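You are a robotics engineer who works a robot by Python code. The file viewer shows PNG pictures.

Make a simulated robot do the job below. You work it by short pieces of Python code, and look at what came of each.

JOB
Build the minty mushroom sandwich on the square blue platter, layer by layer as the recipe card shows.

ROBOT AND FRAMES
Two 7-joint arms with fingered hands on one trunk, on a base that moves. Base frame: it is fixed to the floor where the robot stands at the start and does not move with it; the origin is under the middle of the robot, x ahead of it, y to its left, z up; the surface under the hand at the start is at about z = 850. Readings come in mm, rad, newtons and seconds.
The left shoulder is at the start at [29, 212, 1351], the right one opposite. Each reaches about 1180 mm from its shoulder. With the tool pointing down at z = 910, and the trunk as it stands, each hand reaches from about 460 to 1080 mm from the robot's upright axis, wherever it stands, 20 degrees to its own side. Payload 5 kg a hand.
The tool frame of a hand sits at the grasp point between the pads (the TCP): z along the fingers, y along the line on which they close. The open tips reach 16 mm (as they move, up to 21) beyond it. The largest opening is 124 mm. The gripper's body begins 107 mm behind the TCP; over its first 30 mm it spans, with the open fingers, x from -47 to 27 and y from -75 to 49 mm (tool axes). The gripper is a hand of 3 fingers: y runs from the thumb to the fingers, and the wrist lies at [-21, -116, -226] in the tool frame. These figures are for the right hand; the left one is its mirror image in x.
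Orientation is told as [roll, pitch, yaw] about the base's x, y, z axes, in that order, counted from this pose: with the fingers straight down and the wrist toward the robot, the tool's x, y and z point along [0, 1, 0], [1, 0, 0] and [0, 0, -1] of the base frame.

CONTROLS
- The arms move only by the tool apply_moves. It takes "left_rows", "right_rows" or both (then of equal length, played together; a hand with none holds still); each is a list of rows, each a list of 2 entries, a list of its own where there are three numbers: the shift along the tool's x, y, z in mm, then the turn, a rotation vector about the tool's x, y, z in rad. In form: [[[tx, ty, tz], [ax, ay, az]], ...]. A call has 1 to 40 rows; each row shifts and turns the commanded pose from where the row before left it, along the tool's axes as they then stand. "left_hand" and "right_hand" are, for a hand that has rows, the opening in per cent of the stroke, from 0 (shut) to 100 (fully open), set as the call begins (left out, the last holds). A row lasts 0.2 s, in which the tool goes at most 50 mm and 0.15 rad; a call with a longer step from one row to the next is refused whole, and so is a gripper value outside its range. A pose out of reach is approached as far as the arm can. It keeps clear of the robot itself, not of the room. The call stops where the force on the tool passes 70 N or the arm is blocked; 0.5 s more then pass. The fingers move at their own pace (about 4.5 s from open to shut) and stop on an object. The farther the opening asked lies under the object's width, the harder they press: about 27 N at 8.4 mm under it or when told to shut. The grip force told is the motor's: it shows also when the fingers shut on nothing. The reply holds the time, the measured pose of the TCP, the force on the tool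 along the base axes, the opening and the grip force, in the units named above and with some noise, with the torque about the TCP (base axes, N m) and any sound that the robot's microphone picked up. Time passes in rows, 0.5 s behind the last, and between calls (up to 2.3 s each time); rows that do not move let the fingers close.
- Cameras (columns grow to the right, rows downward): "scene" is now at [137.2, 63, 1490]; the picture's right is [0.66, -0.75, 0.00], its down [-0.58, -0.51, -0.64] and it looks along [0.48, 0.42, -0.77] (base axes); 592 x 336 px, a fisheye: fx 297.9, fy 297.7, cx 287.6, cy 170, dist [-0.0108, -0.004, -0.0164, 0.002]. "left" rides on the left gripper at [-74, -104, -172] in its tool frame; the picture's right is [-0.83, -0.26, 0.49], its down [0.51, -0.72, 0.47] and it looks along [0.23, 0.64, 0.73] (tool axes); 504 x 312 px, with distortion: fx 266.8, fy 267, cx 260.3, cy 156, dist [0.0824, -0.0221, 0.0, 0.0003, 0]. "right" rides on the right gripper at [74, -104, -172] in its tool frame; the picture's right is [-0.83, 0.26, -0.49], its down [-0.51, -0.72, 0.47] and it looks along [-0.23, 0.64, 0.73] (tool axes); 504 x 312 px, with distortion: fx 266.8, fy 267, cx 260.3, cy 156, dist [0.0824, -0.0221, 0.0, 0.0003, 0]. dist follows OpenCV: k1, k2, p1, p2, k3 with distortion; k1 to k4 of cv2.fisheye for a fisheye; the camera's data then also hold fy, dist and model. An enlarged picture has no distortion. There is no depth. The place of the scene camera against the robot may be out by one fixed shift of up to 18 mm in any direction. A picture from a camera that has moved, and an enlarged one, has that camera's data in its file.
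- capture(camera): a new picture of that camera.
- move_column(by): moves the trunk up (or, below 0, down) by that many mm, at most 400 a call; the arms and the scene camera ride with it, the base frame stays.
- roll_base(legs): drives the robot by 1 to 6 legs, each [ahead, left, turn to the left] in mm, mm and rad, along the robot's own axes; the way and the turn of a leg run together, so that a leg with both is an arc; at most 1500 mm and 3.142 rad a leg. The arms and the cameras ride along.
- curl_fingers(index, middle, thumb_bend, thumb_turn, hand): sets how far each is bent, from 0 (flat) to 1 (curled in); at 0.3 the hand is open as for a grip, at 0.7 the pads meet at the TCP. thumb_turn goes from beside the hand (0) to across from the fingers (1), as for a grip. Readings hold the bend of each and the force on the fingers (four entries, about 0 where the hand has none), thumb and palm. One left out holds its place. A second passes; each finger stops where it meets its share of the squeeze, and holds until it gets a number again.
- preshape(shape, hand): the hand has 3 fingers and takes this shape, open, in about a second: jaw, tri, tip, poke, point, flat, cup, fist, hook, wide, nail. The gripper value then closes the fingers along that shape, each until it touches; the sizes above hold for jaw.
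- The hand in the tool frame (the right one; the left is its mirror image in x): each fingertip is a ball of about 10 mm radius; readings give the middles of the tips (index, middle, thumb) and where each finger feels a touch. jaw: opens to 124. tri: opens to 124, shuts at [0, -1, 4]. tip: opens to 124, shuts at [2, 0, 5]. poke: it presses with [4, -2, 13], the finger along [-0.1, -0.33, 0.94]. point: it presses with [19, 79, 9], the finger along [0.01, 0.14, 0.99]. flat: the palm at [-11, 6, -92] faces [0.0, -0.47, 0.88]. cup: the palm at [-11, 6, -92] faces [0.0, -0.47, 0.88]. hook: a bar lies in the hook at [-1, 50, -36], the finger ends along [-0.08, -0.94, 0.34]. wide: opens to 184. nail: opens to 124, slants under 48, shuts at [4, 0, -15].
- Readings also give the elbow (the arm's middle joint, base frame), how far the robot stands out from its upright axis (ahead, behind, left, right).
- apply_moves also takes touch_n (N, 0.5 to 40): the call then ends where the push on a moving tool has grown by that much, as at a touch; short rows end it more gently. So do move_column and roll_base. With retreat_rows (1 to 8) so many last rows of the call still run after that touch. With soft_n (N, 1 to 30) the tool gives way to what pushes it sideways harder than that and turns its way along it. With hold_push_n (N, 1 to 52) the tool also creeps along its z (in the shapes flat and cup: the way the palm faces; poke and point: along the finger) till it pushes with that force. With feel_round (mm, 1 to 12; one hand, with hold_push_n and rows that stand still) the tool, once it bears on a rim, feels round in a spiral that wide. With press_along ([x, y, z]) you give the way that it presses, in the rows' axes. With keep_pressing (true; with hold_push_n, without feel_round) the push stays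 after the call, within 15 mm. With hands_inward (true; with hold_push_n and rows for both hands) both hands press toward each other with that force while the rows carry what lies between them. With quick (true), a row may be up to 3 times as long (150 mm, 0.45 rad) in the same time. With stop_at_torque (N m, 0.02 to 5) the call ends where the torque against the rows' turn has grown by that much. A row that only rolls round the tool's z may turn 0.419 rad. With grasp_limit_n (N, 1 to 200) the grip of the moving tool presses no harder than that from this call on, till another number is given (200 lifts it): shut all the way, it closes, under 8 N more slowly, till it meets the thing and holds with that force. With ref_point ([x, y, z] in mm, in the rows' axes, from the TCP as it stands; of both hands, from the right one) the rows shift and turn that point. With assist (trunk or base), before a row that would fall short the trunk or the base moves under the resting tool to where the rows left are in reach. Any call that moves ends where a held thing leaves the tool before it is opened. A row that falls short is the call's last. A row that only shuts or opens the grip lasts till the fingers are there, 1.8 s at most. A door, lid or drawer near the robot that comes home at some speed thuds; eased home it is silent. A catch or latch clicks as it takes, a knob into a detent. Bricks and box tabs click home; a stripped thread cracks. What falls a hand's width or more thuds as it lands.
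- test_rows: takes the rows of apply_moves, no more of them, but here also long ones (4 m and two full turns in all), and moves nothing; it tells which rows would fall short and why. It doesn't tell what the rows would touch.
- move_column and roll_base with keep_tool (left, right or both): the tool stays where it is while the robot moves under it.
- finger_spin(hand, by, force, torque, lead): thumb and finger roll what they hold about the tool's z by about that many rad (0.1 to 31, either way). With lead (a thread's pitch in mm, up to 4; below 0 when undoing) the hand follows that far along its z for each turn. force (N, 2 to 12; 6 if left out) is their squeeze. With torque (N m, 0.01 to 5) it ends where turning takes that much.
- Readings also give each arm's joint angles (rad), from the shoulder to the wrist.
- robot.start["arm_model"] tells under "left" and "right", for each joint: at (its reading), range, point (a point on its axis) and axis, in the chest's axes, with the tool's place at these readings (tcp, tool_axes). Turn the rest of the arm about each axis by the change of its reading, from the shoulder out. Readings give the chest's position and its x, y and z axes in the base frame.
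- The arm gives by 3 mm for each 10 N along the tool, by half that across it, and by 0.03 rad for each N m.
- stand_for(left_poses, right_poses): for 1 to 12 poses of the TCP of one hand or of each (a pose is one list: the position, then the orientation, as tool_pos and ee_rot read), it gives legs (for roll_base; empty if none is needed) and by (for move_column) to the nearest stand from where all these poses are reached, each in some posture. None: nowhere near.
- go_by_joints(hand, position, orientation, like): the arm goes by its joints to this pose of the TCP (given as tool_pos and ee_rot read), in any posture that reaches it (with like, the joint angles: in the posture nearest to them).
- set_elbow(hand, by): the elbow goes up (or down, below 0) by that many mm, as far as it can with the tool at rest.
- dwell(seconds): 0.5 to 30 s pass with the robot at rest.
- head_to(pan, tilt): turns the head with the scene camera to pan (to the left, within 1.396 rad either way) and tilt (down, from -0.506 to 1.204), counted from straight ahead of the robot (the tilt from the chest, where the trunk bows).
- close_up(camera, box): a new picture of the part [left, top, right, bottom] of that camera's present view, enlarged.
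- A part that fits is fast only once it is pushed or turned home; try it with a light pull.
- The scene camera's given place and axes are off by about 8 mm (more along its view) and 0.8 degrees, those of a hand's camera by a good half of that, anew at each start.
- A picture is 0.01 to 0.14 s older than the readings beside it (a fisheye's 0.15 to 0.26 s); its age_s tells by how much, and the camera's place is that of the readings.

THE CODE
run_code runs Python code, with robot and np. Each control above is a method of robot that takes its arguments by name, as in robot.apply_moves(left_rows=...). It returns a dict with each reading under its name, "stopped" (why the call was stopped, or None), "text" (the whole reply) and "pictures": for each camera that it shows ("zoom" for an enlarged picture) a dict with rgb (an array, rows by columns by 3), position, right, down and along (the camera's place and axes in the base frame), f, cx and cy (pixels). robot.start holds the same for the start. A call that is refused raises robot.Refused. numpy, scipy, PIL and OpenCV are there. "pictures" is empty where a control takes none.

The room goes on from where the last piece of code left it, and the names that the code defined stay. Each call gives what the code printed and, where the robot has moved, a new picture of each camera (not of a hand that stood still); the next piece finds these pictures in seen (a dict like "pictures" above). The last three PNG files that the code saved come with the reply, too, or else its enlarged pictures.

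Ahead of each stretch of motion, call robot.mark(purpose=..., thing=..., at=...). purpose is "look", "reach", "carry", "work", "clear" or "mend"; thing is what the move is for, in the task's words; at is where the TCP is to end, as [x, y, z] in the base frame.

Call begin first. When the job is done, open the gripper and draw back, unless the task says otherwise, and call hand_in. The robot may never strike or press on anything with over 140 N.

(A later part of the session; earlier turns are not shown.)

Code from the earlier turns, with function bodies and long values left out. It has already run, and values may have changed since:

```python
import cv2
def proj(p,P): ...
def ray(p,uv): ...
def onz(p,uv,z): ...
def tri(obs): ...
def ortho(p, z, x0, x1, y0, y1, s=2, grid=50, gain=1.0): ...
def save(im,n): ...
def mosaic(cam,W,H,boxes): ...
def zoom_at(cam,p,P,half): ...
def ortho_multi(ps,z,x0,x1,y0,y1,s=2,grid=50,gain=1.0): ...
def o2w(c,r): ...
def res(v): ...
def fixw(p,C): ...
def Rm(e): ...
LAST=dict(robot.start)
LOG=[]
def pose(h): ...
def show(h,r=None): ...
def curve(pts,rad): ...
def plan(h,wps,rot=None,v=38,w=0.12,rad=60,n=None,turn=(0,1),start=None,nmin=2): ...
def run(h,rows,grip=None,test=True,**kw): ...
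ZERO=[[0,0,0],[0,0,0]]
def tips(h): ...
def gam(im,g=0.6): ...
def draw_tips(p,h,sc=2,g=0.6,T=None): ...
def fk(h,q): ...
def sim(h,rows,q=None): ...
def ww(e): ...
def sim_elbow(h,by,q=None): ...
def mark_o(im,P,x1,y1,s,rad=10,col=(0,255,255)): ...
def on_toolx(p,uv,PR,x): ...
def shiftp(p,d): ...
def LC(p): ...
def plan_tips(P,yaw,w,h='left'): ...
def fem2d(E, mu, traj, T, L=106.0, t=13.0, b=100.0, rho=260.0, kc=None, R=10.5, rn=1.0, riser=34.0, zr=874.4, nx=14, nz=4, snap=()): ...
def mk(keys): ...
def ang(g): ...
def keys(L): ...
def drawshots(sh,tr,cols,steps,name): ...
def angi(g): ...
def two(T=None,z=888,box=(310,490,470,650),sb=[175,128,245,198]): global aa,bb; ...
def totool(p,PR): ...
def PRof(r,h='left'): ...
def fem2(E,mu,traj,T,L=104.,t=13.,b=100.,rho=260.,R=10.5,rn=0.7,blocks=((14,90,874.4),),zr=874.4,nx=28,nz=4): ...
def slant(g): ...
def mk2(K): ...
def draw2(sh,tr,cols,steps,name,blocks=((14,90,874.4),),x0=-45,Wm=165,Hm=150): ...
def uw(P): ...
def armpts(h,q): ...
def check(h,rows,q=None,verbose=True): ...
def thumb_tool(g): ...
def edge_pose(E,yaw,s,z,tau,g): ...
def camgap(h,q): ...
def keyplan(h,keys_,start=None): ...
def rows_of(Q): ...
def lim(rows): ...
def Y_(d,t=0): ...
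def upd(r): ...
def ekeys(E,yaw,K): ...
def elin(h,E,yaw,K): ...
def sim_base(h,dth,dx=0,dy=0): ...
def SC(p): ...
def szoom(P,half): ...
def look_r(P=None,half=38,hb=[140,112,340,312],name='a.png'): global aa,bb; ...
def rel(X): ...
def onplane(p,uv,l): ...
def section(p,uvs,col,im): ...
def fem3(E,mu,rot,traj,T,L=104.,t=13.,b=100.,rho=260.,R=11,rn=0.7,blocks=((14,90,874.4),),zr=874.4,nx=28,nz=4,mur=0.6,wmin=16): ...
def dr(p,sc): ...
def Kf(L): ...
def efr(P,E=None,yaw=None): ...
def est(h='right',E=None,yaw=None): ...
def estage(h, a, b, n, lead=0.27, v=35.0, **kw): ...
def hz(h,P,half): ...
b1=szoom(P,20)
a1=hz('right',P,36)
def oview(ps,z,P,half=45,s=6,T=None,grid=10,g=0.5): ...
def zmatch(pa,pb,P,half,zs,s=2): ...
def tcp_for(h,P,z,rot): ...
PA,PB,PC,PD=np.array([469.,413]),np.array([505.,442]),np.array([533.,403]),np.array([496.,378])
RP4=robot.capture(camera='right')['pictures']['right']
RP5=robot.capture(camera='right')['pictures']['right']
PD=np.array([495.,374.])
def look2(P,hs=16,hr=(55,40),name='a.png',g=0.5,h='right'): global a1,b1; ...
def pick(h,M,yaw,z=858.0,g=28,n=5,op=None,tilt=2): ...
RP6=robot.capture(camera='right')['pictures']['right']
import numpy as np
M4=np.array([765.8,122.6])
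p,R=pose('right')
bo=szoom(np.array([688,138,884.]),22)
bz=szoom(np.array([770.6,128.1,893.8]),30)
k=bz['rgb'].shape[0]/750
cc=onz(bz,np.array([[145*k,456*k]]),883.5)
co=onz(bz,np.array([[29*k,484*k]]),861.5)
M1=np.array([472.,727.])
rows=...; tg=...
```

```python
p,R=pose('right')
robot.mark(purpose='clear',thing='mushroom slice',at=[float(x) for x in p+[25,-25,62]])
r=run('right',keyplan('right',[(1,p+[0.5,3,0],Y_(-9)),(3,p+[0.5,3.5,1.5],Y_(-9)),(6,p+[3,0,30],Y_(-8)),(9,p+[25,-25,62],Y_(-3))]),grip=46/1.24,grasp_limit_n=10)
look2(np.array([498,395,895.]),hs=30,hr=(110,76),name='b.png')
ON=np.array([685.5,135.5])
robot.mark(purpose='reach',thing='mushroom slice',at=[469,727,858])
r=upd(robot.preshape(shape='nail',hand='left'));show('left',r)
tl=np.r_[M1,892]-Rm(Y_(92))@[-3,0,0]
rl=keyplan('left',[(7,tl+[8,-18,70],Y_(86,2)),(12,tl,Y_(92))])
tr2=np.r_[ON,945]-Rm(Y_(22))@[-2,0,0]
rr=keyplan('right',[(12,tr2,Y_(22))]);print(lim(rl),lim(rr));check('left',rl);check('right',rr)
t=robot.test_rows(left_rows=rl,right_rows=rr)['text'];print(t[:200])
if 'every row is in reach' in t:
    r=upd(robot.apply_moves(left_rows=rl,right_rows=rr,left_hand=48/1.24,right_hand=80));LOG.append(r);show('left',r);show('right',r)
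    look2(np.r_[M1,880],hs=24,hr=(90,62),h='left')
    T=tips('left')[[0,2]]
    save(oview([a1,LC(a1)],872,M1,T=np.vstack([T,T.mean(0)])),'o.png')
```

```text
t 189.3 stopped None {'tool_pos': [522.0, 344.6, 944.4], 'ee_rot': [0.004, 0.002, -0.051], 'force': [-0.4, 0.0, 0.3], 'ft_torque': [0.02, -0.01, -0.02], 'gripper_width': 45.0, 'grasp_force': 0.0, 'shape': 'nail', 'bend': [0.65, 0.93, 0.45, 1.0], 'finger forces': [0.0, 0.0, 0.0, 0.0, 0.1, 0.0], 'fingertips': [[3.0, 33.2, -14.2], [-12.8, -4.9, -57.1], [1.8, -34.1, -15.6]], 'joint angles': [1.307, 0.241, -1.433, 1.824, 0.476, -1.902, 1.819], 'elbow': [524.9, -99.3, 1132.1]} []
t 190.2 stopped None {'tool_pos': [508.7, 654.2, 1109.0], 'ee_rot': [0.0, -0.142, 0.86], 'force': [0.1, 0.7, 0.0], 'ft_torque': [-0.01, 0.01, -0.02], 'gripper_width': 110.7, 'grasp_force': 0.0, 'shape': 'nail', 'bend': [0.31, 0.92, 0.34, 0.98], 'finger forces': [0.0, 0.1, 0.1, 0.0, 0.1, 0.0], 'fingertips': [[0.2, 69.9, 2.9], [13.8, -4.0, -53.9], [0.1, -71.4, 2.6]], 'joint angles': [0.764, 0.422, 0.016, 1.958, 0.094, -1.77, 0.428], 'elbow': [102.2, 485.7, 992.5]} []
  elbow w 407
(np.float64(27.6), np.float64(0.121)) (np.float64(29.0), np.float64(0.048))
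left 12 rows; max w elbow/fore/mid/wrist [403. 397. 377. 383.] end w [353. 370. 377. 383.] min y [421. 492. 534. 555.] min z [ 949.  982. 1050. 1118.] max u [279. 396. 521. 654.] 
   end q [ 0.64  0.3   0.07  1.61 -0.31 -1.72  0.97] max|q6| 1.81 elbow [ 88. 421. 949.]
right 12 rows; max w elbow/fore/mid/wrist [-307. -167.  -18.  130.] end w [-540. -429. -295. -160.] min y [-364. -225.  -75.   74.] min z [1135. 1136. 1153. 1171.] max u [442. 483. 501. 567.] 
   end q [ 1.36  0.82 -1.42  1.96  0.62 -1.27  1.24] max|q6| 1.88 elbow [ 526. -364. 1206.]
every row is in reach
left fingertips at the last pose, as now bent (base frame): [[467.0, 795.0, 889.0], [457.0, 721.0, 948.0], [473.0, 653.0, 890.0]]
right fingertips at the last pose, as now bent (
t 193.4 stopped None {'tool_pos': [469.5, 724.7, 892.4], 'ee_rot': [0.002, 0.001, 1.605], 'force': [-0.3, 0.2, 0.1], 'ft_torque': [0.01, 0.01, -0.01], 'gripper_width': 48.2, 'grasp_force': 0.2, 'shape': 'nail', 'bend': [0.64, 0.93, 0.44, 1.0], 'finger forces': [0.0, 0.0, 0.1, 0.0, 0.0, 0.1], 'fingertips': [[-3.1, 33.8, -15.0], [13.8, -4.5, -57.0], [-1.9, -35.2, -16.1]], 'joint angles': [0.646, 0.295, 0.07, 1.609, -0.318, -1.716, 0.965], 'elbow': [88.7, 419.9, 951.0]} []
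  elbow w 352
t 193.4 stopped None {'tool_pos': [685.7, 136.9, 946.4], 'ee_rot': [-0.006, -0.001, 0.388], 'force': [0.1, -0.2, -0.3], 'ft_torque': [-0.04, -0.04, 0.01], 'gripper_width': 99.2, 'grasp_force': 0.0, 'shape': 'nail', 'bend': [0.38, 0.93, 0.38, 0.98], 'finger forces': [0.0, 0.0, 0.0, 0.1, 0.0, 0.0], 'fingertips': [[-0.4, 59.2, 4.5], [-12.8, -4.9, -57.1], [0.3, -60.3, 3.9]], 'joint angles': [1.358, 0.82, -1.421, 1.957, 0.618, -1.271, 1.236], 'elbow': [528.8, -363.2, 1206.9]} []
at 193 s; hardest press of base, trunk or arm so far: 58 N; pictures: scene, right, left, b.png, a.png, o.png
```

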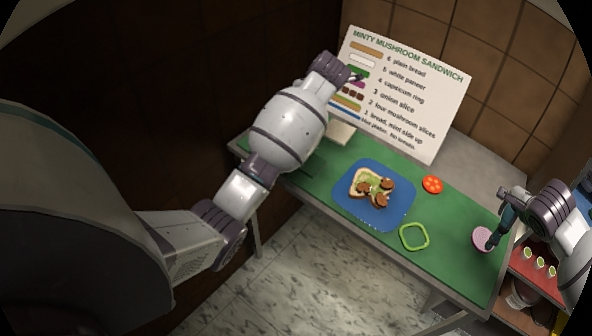

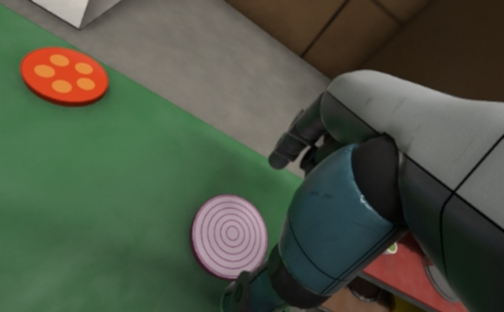

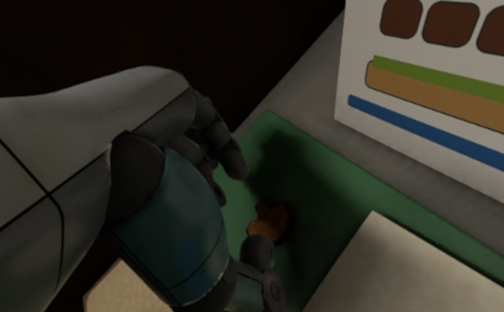

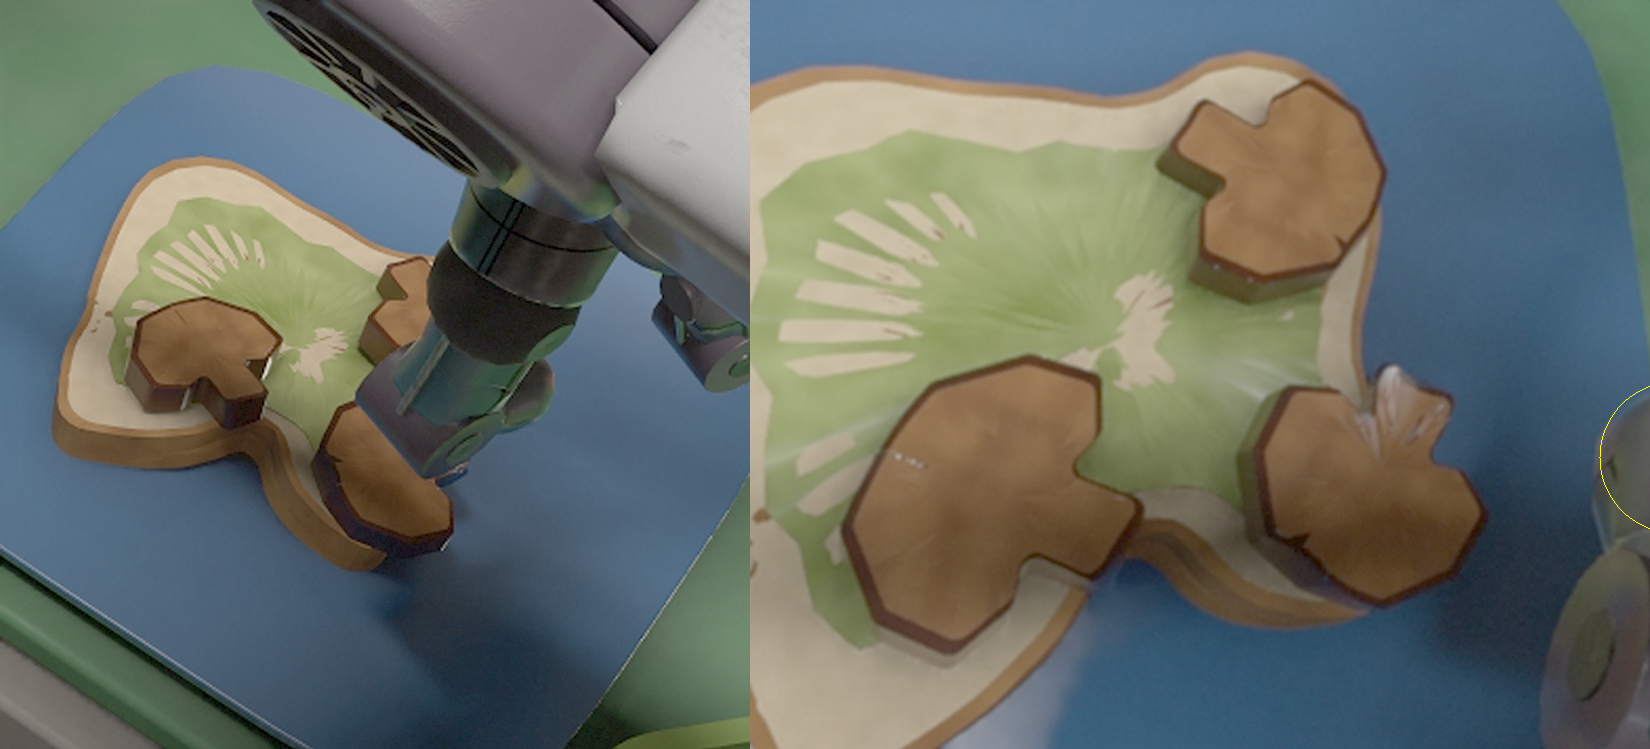

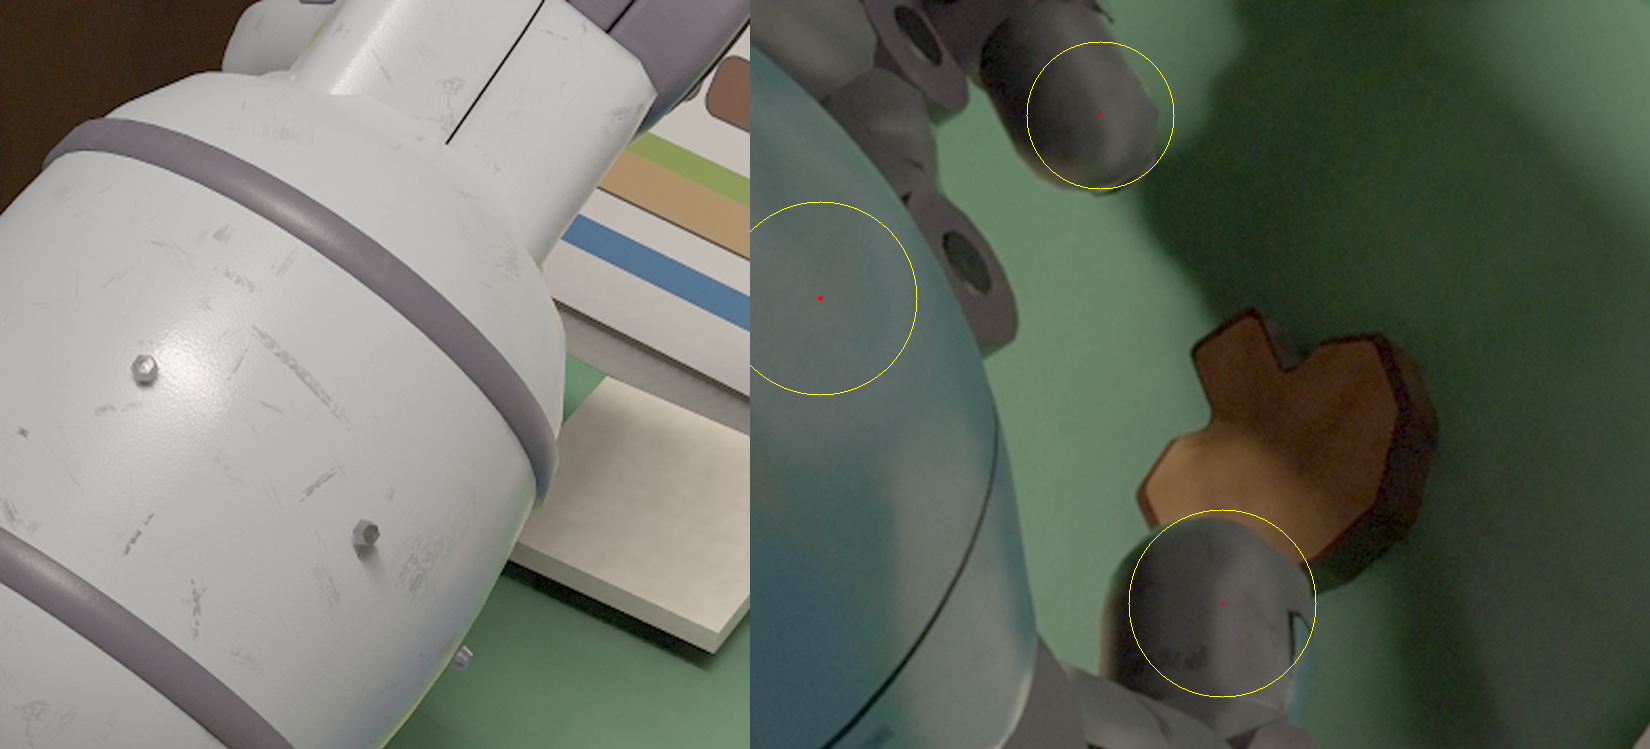

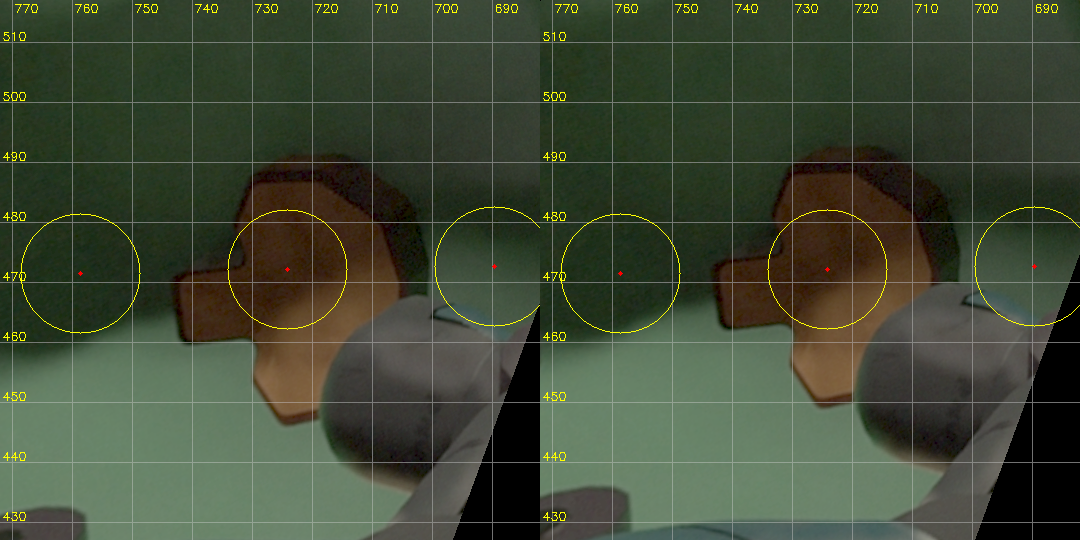

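```python
LP=robot.capture(camera='left')['pictures']['left']
bp=szoom(np.array([528,632,884.]),26)
T=tips('left')[[0,2]]
save(oview([LC(LP),bp],882,(515,655),half=90,s=3,grid=20,T=T),'o.png')
b2=szoom(np.array([501,409,890.]),30)
save(oview([b2],[887,897],(501,409),half=75,s=4,grid=20),'m.png')
```

```text
at 193 s; hardest press of base, trunk or arm so far: 58 N; pictures: o.png, m.png
```

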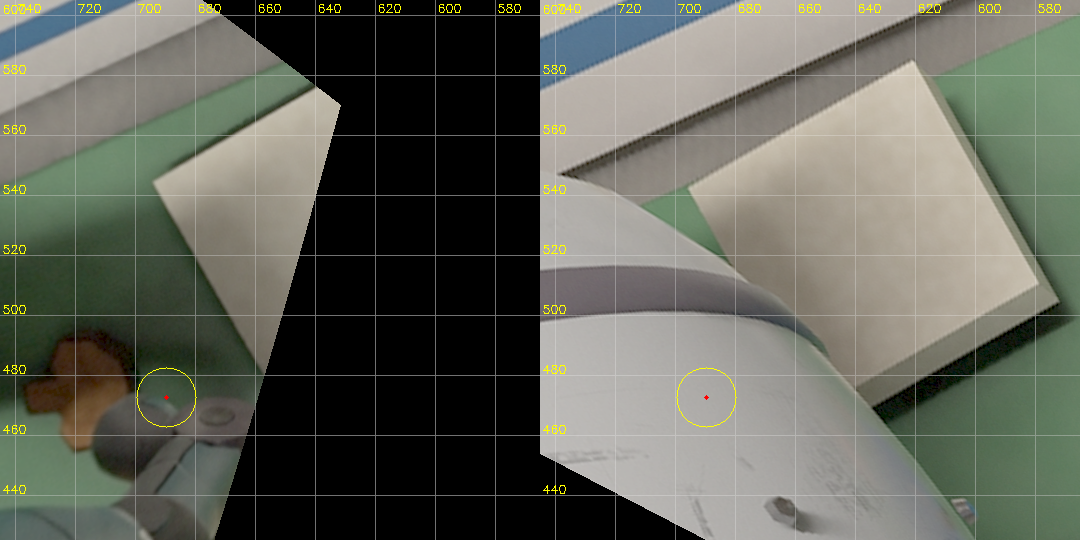

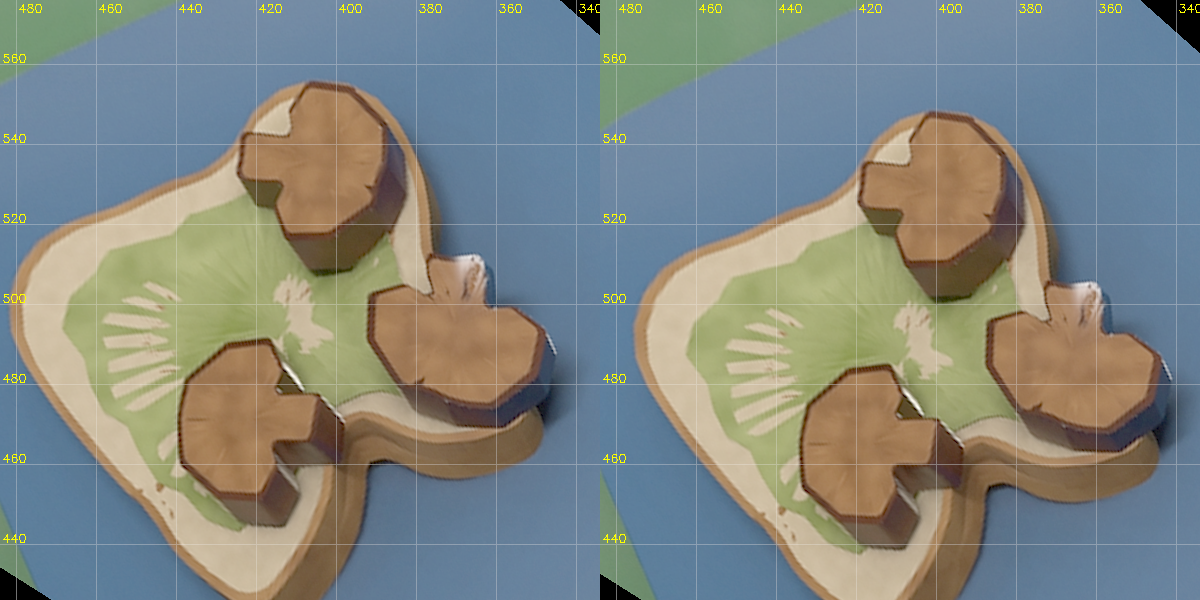

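```python
M1=np.array([467.6,725.3])
pick('left',M1,87,z=858,n=6,op=45/1.24,g=24.5,tilt=0)
look2(np.r_[M1,875],hs=24,hr=(80,56),h='left')
```

```text
t 195.0 stopped None {'tool_pos': [466.0, 725.8, 857.4], 'ee_rot': [-0.007, -0.001, 1.52], 'force': [0.2, 0.6, 1.6], 'ft_torque': [0.0, -0.01, -0.01], 'gripper_width': 45.4, 'grasp_force': 0.1, 'shape': 'nail', 'bend': [0.65, 0.93, 0.46, 1.0], 'finger forces': [0.6, 0.1, 0.0, 0.0, 0.0, 0.1], 'fingertips': [[-2.7, 33.0, -14.5], [12.5, -3.8, -55.5], [-3.0, -33.3, -15.8]], 'touch': [[-7.9, 27.4, -4.5], None, None], 'joint angles': [0.592, 0.304, 0.077, 1.599, -0.271, -1.613, 0.929], 'elbow': [66.6, 417.2, 941.9]} []
  elbow w 358
[[470.3, 758.6, 872.0], [452.9, 722.6, 912.8], [467.2, 692.4, 873.2]]
t 197.0 stopped None {'tool_pos': [465.7, 725.4, 857.0], 'ee_rot': [-0.007, -0.001, 1.52], 'force': [-0.4, -0.6, 3.0], 'mean force': [-0.11, 0.23, 3.01], 'ft_torque': [0.0, -0.06, 0.02], 'gripper_width': 26.8, 'grasp_force': 5.5, 'shape': 'nail', 'bend': [0.72, 0.99, 0.5, 1.0], 'finger forces': [0.1, 0.0, 0.0, 0.0, 0.1, 0.0], 'fingertips': [[-5.4, 22.5, -14.6], [12.1, -4.4, -68.1], [-3.3, -25.0, -16.4]], 'joint angles': [0.59, 0.304, 0.079, 1.599, -0.271, -1.613, 0.929], 'elbow': [66.6, 417.2, 941.9]} []
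  elbow w 358
[[472.1, 747.6, 871.7], [452.9, 721.6, 925.0], [467.6, 700.3, 873.4]]
at 197 s; hardest press of base, trunk or arm so far: 58 N; pictures: scene, left, b.png, a.png
```

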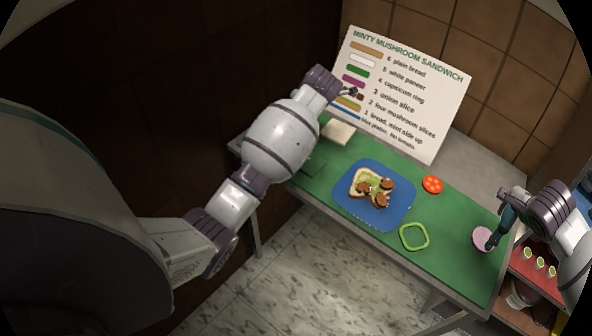

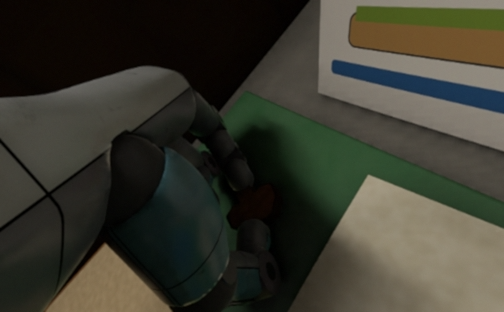

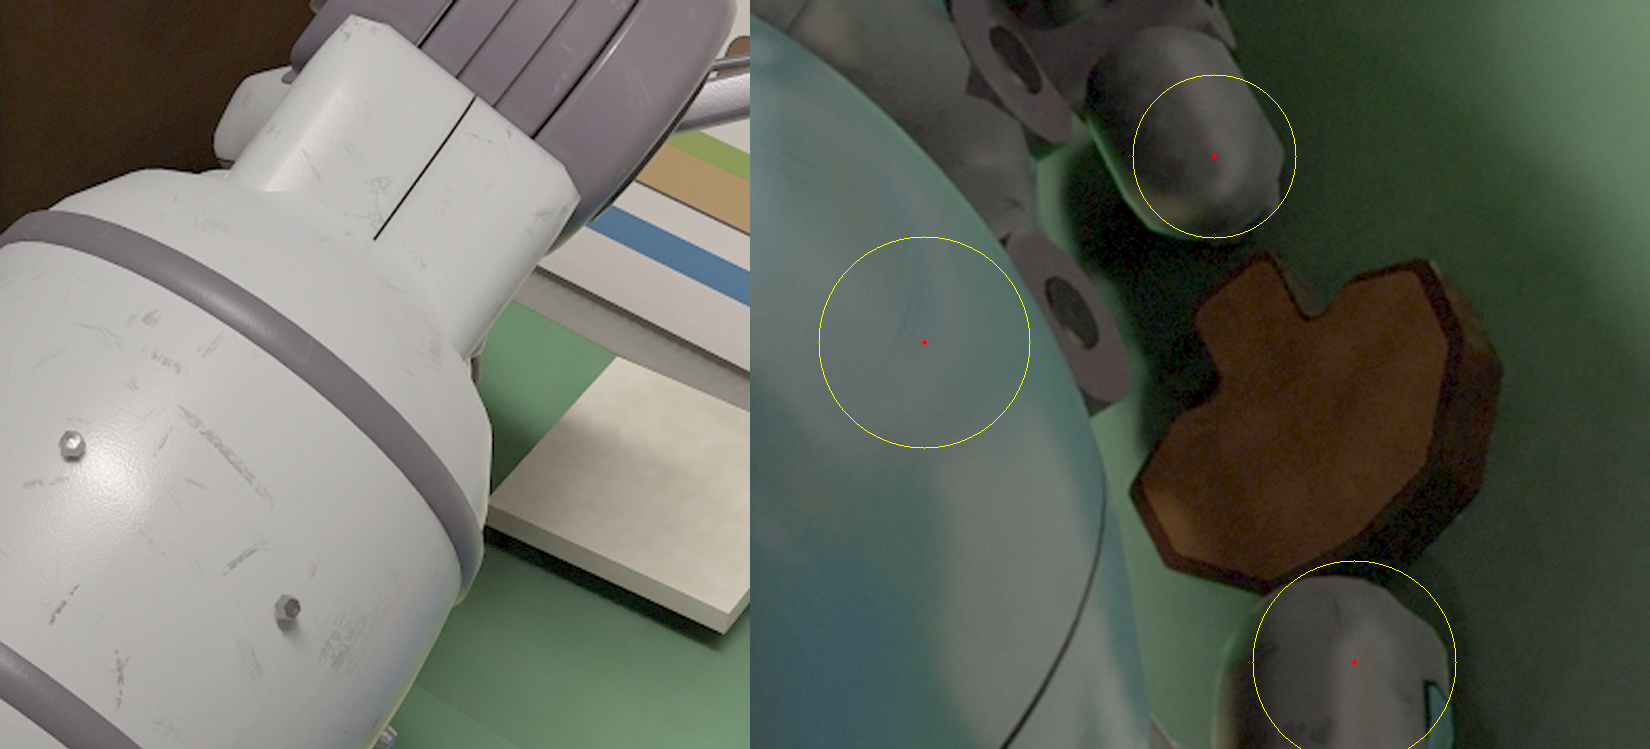

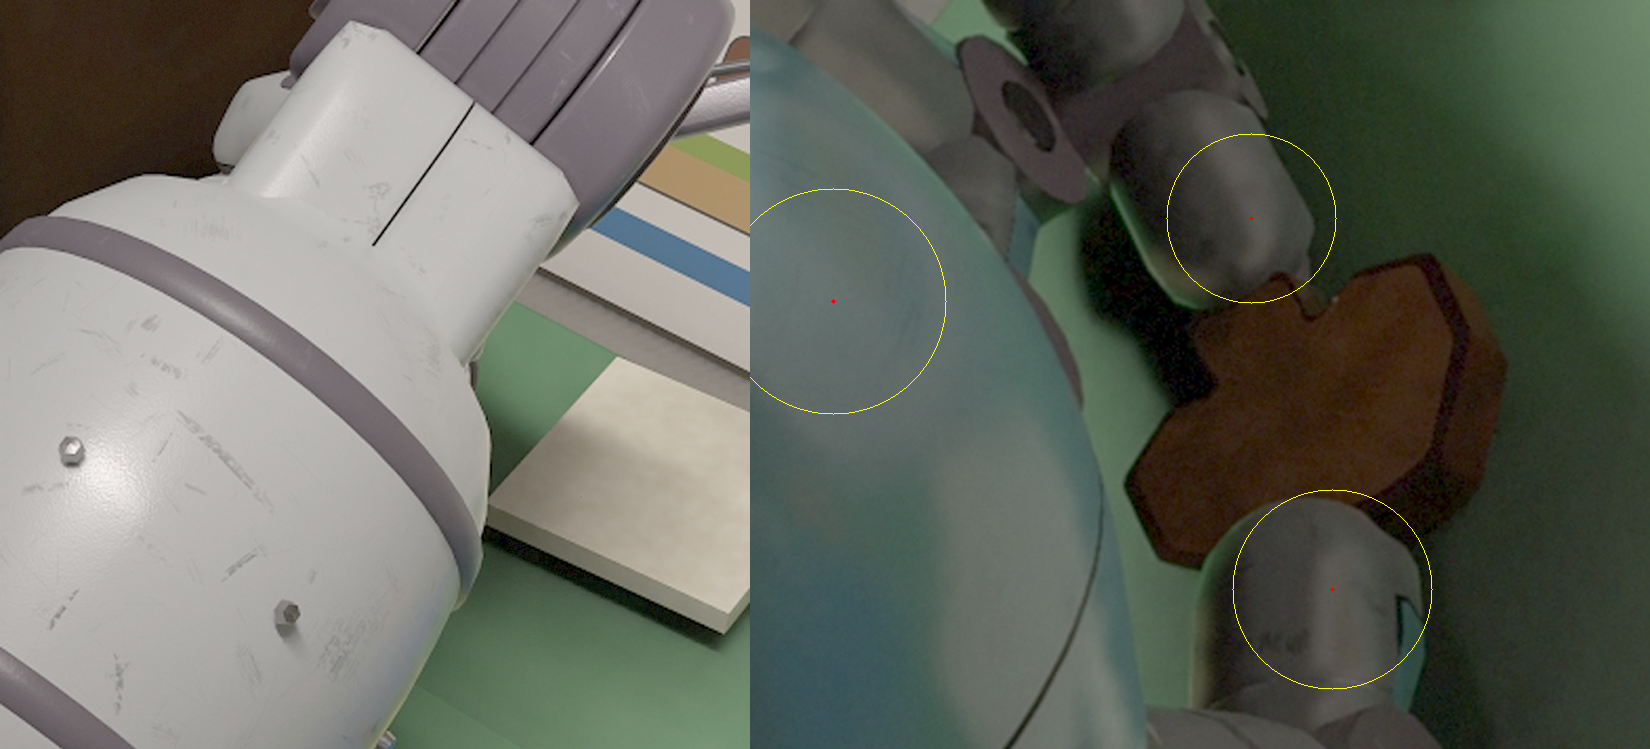

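```python
PB=np.array([506.,446.5])
tg=tcp_for('left',PB,885,Y_(-14))
robot.mark(purpose='carry',thing='mushroom slice',at=[float(x) for x in tg])
p,R=pose('left')
rows=[ZERO]+keyplan('left',[(3,p+[0,0,24],Y_(87)),(6,p+[-6,-36,58],Y_(76)),(19,tg+[-6,22,32],Y_(-8)),(23,tg,Y_(-14))]);print(lim(rows));check('left',rows)
r=run('left',rows);print(tips('left').round(1))
look2(pose('left')[0]+[0,-10,10],hs=34,hr=(120,84),h='left')
```

```text
(np.float64(20.4), np.float64(0.141))
left 24 rows; max w elbow/fore/mid/wrist [432. 407. 384. 392.] end w [425. 396. 349. 303.] min y [414. 477. 492. 499.] min z [ 931.  963. 1023. 1083.] max u [231. 373. 507. 642.] 
   end q [ 0.48  0.48 -0.18  1.9   0.75 -1.4  -0.27] max|q6| 1.69 elbow [ -9. 458. 948.]
t 200.3 stopped stopped in row 15 (left hand): the held thing left the tool; the commanded pose is now the measured one {'tool_pos': [483.8, 549.2, 917.4], 'ee_rot': [0.008, -0.002, 0.356], 'force': [-0.5, -0.7, 0.0], 'ft_torque': [0.02, 0.02, -0.03], 'gripper_width': 24.5, 'grasp_force': 0.0, 'shape': 'nail', 'bend': [0.71, 0.93, 0.5, 1.0], 'finger forces': [0.0, 0.0, 0.0, 0.1, 0.0, 0.0], 'fingertips': [[-5.6, 23.5, -14.0], [13.0, -5.2, -56.8], [-2.6, -22.7, -17.1]], 'joint angles': [0.447, 0.45, -0.037, 1.965, 0.41, -1.485, 0.164], 'elbow': [-18.1, 446.0, 937.5]} []
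  elbow w 418
[[507.8 552.  931.4]
 [474.4 559.1 974.3]
 [463.4 538.7 934.4]]
at 200 s; hardest press of base, trunk or arm so far: 58 N; pictures: scene, left, a.png
```

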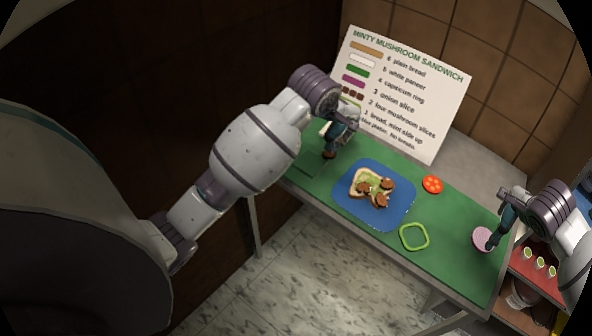

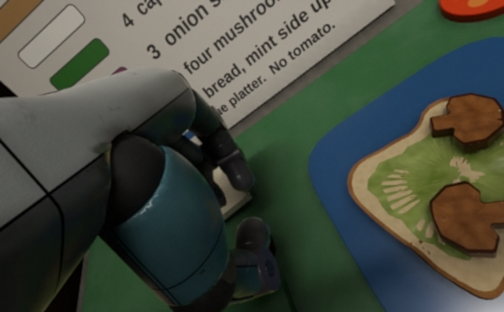

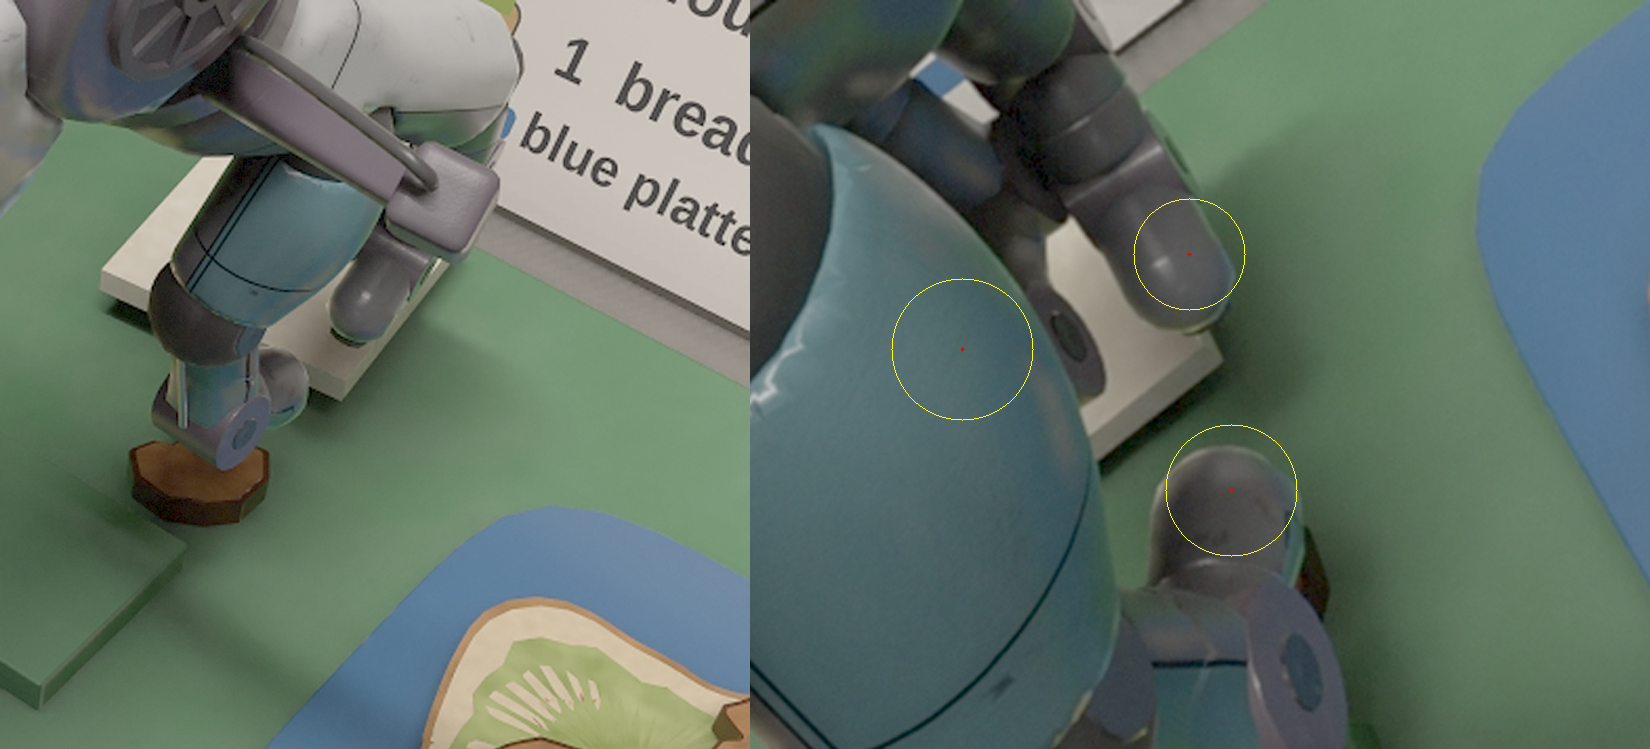

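```python
print(LOG[-1]['text'][-400:])
bm=szoom(np.array([480,570,872.]),26)
save(oview([bm],[872,882],(490,575),half=80,s=4,grid=20),'o.png')
```

```text
x, y, heading: [-2.0, -3.2, 0.392]
stands out: [759.0, 260.0, 501.0, 619.0]
chest position: [7.2, 2.0, 1356.4]
chest axes: [[0.8988, 0.3734, -0.2295], [-0.3837, 0.9235, 0.0], [0.2119, 0.0881, 0.9733]]
head pan, tilt: [0.726, 0.88]
hardest press of base, trunk or arm so far: 58 N
stops so far: 1
stopped in row 15 (left hand): the held thing left the tool; the commanded pose is now the measured one
at 200 s; hardest press of base, trunk or arm so far: 58 N; pictures: o.png
```

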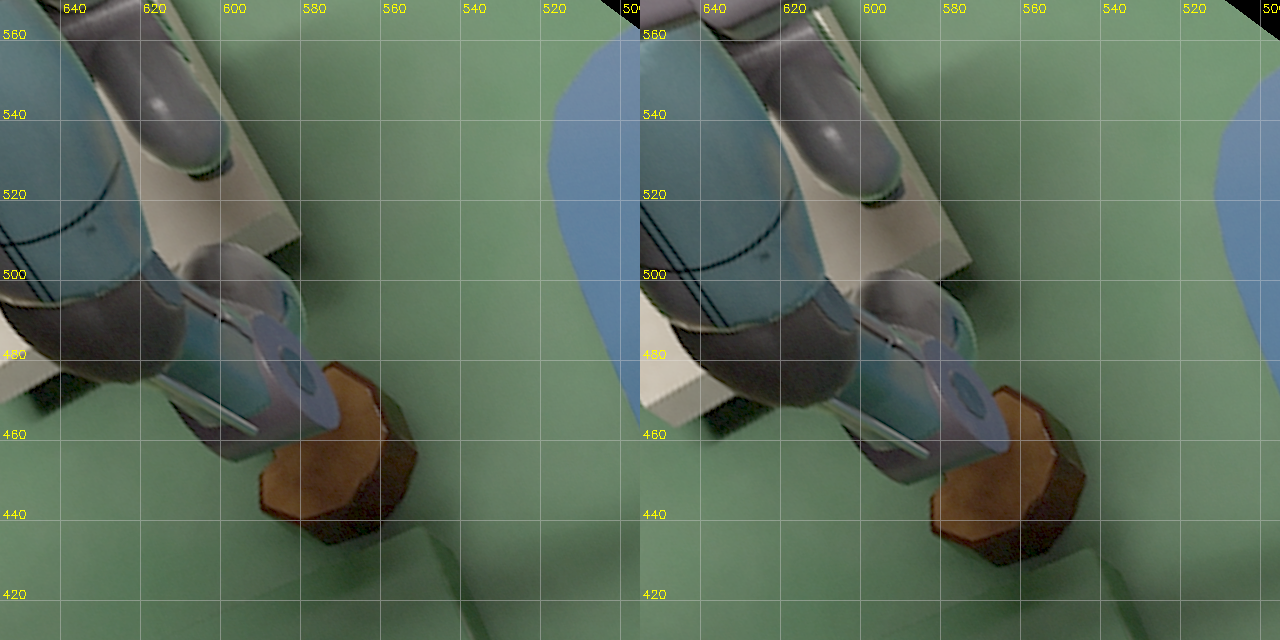

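```python
ka=a1['rgb'].shape[0]/750;kb=b1['rgb'].shape[0]/750
bq=dict(b1);bq['position']=np.array(b1['position'])+[5,-1,0]
X,res=tri([(bq,np.array([[246*kb,434*kb]])),(LC(a1),np.array([[(1298-650)*ka,664*ka]]))]);p,R=pose('left');print(X,res,R.T@(X-p),LAST['left_fingertips'][2])
for uv in [(1280,562),(1335,749)]:
    d=ray(LC(a1),np.array([[(uv[0]-650)*ka,uv[1]*ka]]))[0];o_=LC(a1)['position'];t_=((X-o_)@R[:,0])/(d@R[:,0]);print(R.T@(o_+t_*d-X))
M1=np.array([464.4,574.8])
for yaw in (-35,145):
    tg=tcp_for('left',M1,858,Y_(yaw))
    n=10 if yaw<0 else 22
    rows=keyplan('left',[(n,tg+[0,0,36],Y_(yaw)),(n+5,tg,Y_(yaw))]);print(lim(rows));check('left',rows);print(robot.test_rows(left_rows=rows)['text'][:200])
```

```text
[437.76 520.08 946.79] [np.float64(2.1191497595077875), np.float64(2.1191497595078346)] [-11.01 -53.24 -29.58] [-2.6, -22.7, -17.1]
[ 0.   16.26  8.92]
[ 0.   -7.96  8.87]
(np.float64(9.2), np.float64(0.136))
left 15 rows; max w elbow/fore/mid/wrist [494. 497. 478. 458.] end w [487. 492. 475. 458.] min y [451. 492. 513. 534.] min z [ 942.  987. 1041. 1082.] max u [186. 330. 471. 611.] 
   end q [ 0.53  0.63 -0.1   1.62  1.15 -1.43 -0.86] max|q6| 1.47 elbow [-26. 518. 989.]
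every row is in reach
left fingertips at the last pose, as now bent (base frame): [[481.0, 560.0, 872.0], [469.0, 591.0, 914.0], [445.0, 588.0, 875.0]]
(np.float64(9.6), np.float64(0.139))
left 27 rows; max w elbow/fore/mid/wrist [411. 396. 365. 335.] end w [191. 204. 219. 234.] min y [283. 350. 407. 443.] min z [ 910.  963. 1022. 1082.] max u [284. 426. 558. 691.] 
   end q [ 0.69 -0.04  0.11  1.53 -0.81 -2.16  1.66] max|q6| 2.22 elbow [177. 283. 940.]
every row is in reach
left fingertips at the last pose, as now bent (base frame): [[445.0, 588.0, 871.0], [458.0, 557.0, 914.0], [482.0, 560.0, 874.0]]
at 200 s; hardest press of base, trunk or arm so far: 58 N; pictures: scene
```

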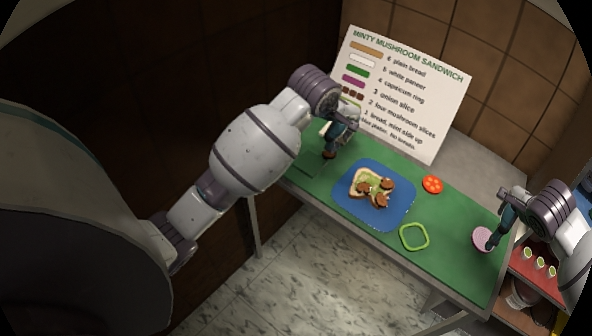

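```python
robot.mark(purpose='mend',thing='mushroom slice',at=[466,578,858])
M1=np.array([465.,575.2])
tg=tcp_for('left',M1,864,Y_(-30,-1.5))
rows=keyplan('left',[(9,tg+[0,0,30],Y_(-29,-1.5)),(13,tg,Y_(-30,-1.5))]);print(lim(rows));check('left',rows)
r=run('left',rows,grip=48/1.24,grasp_limit_n=10);print(tips('left').round(1))
look2(np.r_[M1,875],hs=24,hr=(90,64),h='left')
T=tips('left')[[0,2]]
save(oview([LC(a1)],872,M1,T=np.vstack([T,T.mean(0)])),'o.png')
```

```text
(np.float64(9.4), np.float64(0.132))
left 13 rows; max w elbow/fore/mid/wrist [492. 492. 471. 450.] end w [486. 488. 469. 450.] min y [452. 492. 514. 535.] min z [ 942.  987. 1046. 1091.] max u [181. 325. 464. 605.] 
   end q [ 0.52  0.62 -0.09  1.65  1.09 -1.42 -0.76] max|q6| 1.47 elbow [-28. 516. 988.]
t 203.4 stopped None {'tool_pos': [464.8, 579.4, 862.8], 'ee_rot': [-0.004, 0.028, -0.526], 'force': [-0.8, 0.2, 0.2], 'ft_torque': [0.02, -0.01, 0.04], 'gripper_width': 47.6, 'grasp_force': 0.1, 'shape': 'nail', 'bend': [0.64, 0.93, 0.44, 1.0], 'finger forces': [0.0, 0.0, 0.1, 0.0, 0.2, 0.0], 'fingertips': [[-2.4, 34.4, -15.2], [13.0, -5.2, -56.8], [-2.9, -34.7, -16.8]], 'joint angles': [0.522, 0.63, -0.096, 1.651, 1.096, -1.419, -0.756], 'elbow': [-28.8, 521.0, 993.5]} []
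  elbow w 491
[[493.7 559.9 877. ]
 [468.3 592.7 919.7]
 [433.8 594.1 880.6]]
at 203 s; hardest press of base, trunk or arm so far: 58 N; pictures: scene, left, a.png, o.png
```

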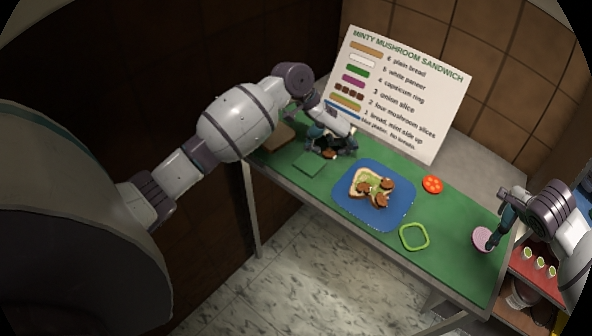

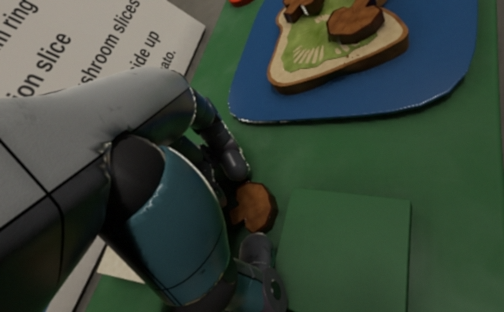

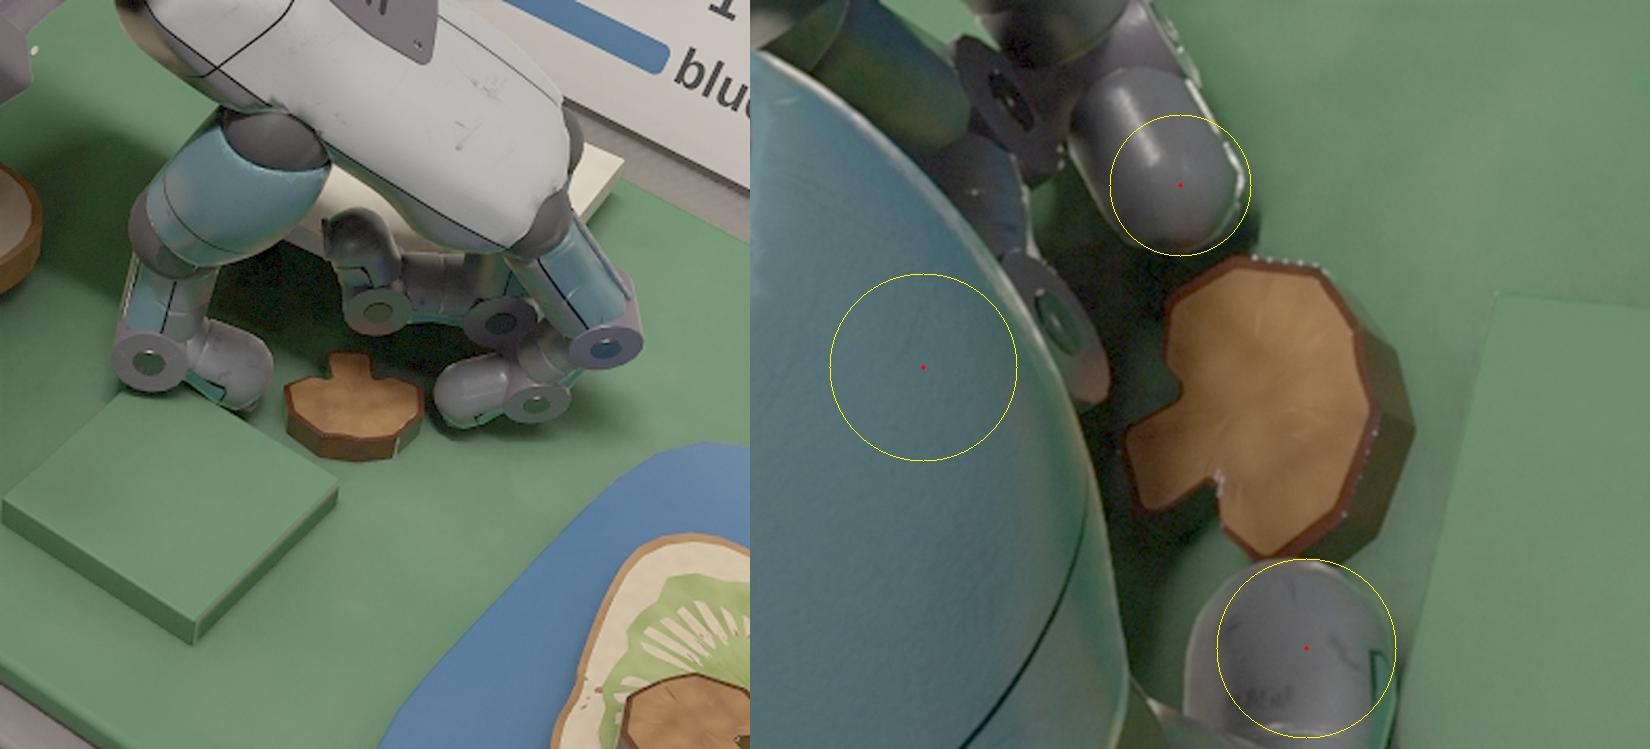

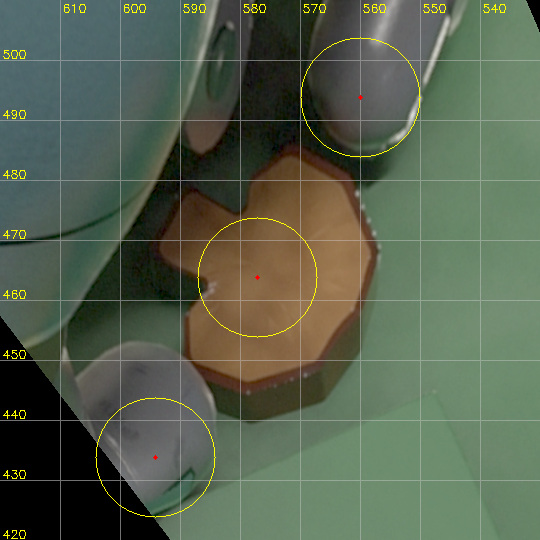

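```python
tg=tcp_for('left',np.array([465,574.8]),857.7,Y_(-27,0))
r=run('left',keyplan('left',[(2,tg,Y_(-27))]),test=False);print(tips('left').round(1).tolist())
r=run('left',[ZERO]*4,grip=24/1.24,grasp_limit_n=6,hold_push_n=2.5,test=False);print(tips('left').round(1).tolist())
look2(np.r_[M1,875],hs=24,hr=(90,64),h='left')
```

```text
t 204.2 stopped None {'tool_pos': [466.6, 576.7, 861.6], 'ee_rot': [-0.001, 0.008, -0.473], 'force': [2.3, 2.8, 11.2], 'ft_torque': [0.16, 0.53, -0.15], 'gripper_width': 47.5, 'grasp_force': 0.0, 'shape': 'nail', 'bend': [0.64, 0.93, 0.45, 1.0], 'finger forces': [0.0, 0.1, 0.0, 0.0, 11.3, 0.1], 'fingertips': [[-2.4, 34.4, -15.2], [13.0, -5.2, -56.8], [-0.1, -34.4, -17.1]], 'touch': [None, None, [-3.0, -48.4, -11.9]], 'joint angles': [0.501, 0.621, -0.079, 1.667, 1.075, -1.388, -0.714], 'elbow': [-34.6, 512.9, 984.5]} []
  elbow w 486
[[496.2, 558.9, 876.5], [468.3, 590.5, 918.4], [436.1, 592.2, 879.0]]
t 206.5 stopped None {'tool_pos': [466.5, 576.4, 864.5], 'ee_rot': [-0.004, -0.005, -0.468], 'force': [0.0, 0.1, 4.3], 'mean force': [1.16, -0.03, 3.47], 'ft_torque': [-0.04, -0.02, 0.02], 'gripper_width': 23.0, 'grasp_force': 1.4, 'shape': 'nail', 'bend': [0.72, 0.99, 0.5, 1.0], 'finger forces': [0.1, 0.0, 0.1, 0.0, 0.0, 0.1], 'fingertips': [[-4.9, 20.1, -14.8], [13.2, -3.8, -67.5], [-0.8, -22.9, -17.5]], 'joint angles': [0.494, 0.62, -0.07, 1.676, 1.08, -1.381, -0.712], 'elbow': [-36.3, 512.6, 985.6]} []
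  elbow w 486
[[482.2, 563.0, 879.4], [468.9, 590.3, 931.9], [445.7, 586.1, 881.9]]
at 206 s; hardest press of base, trunk or arm so far: 58 N; pictures: scene, left, a.png
```

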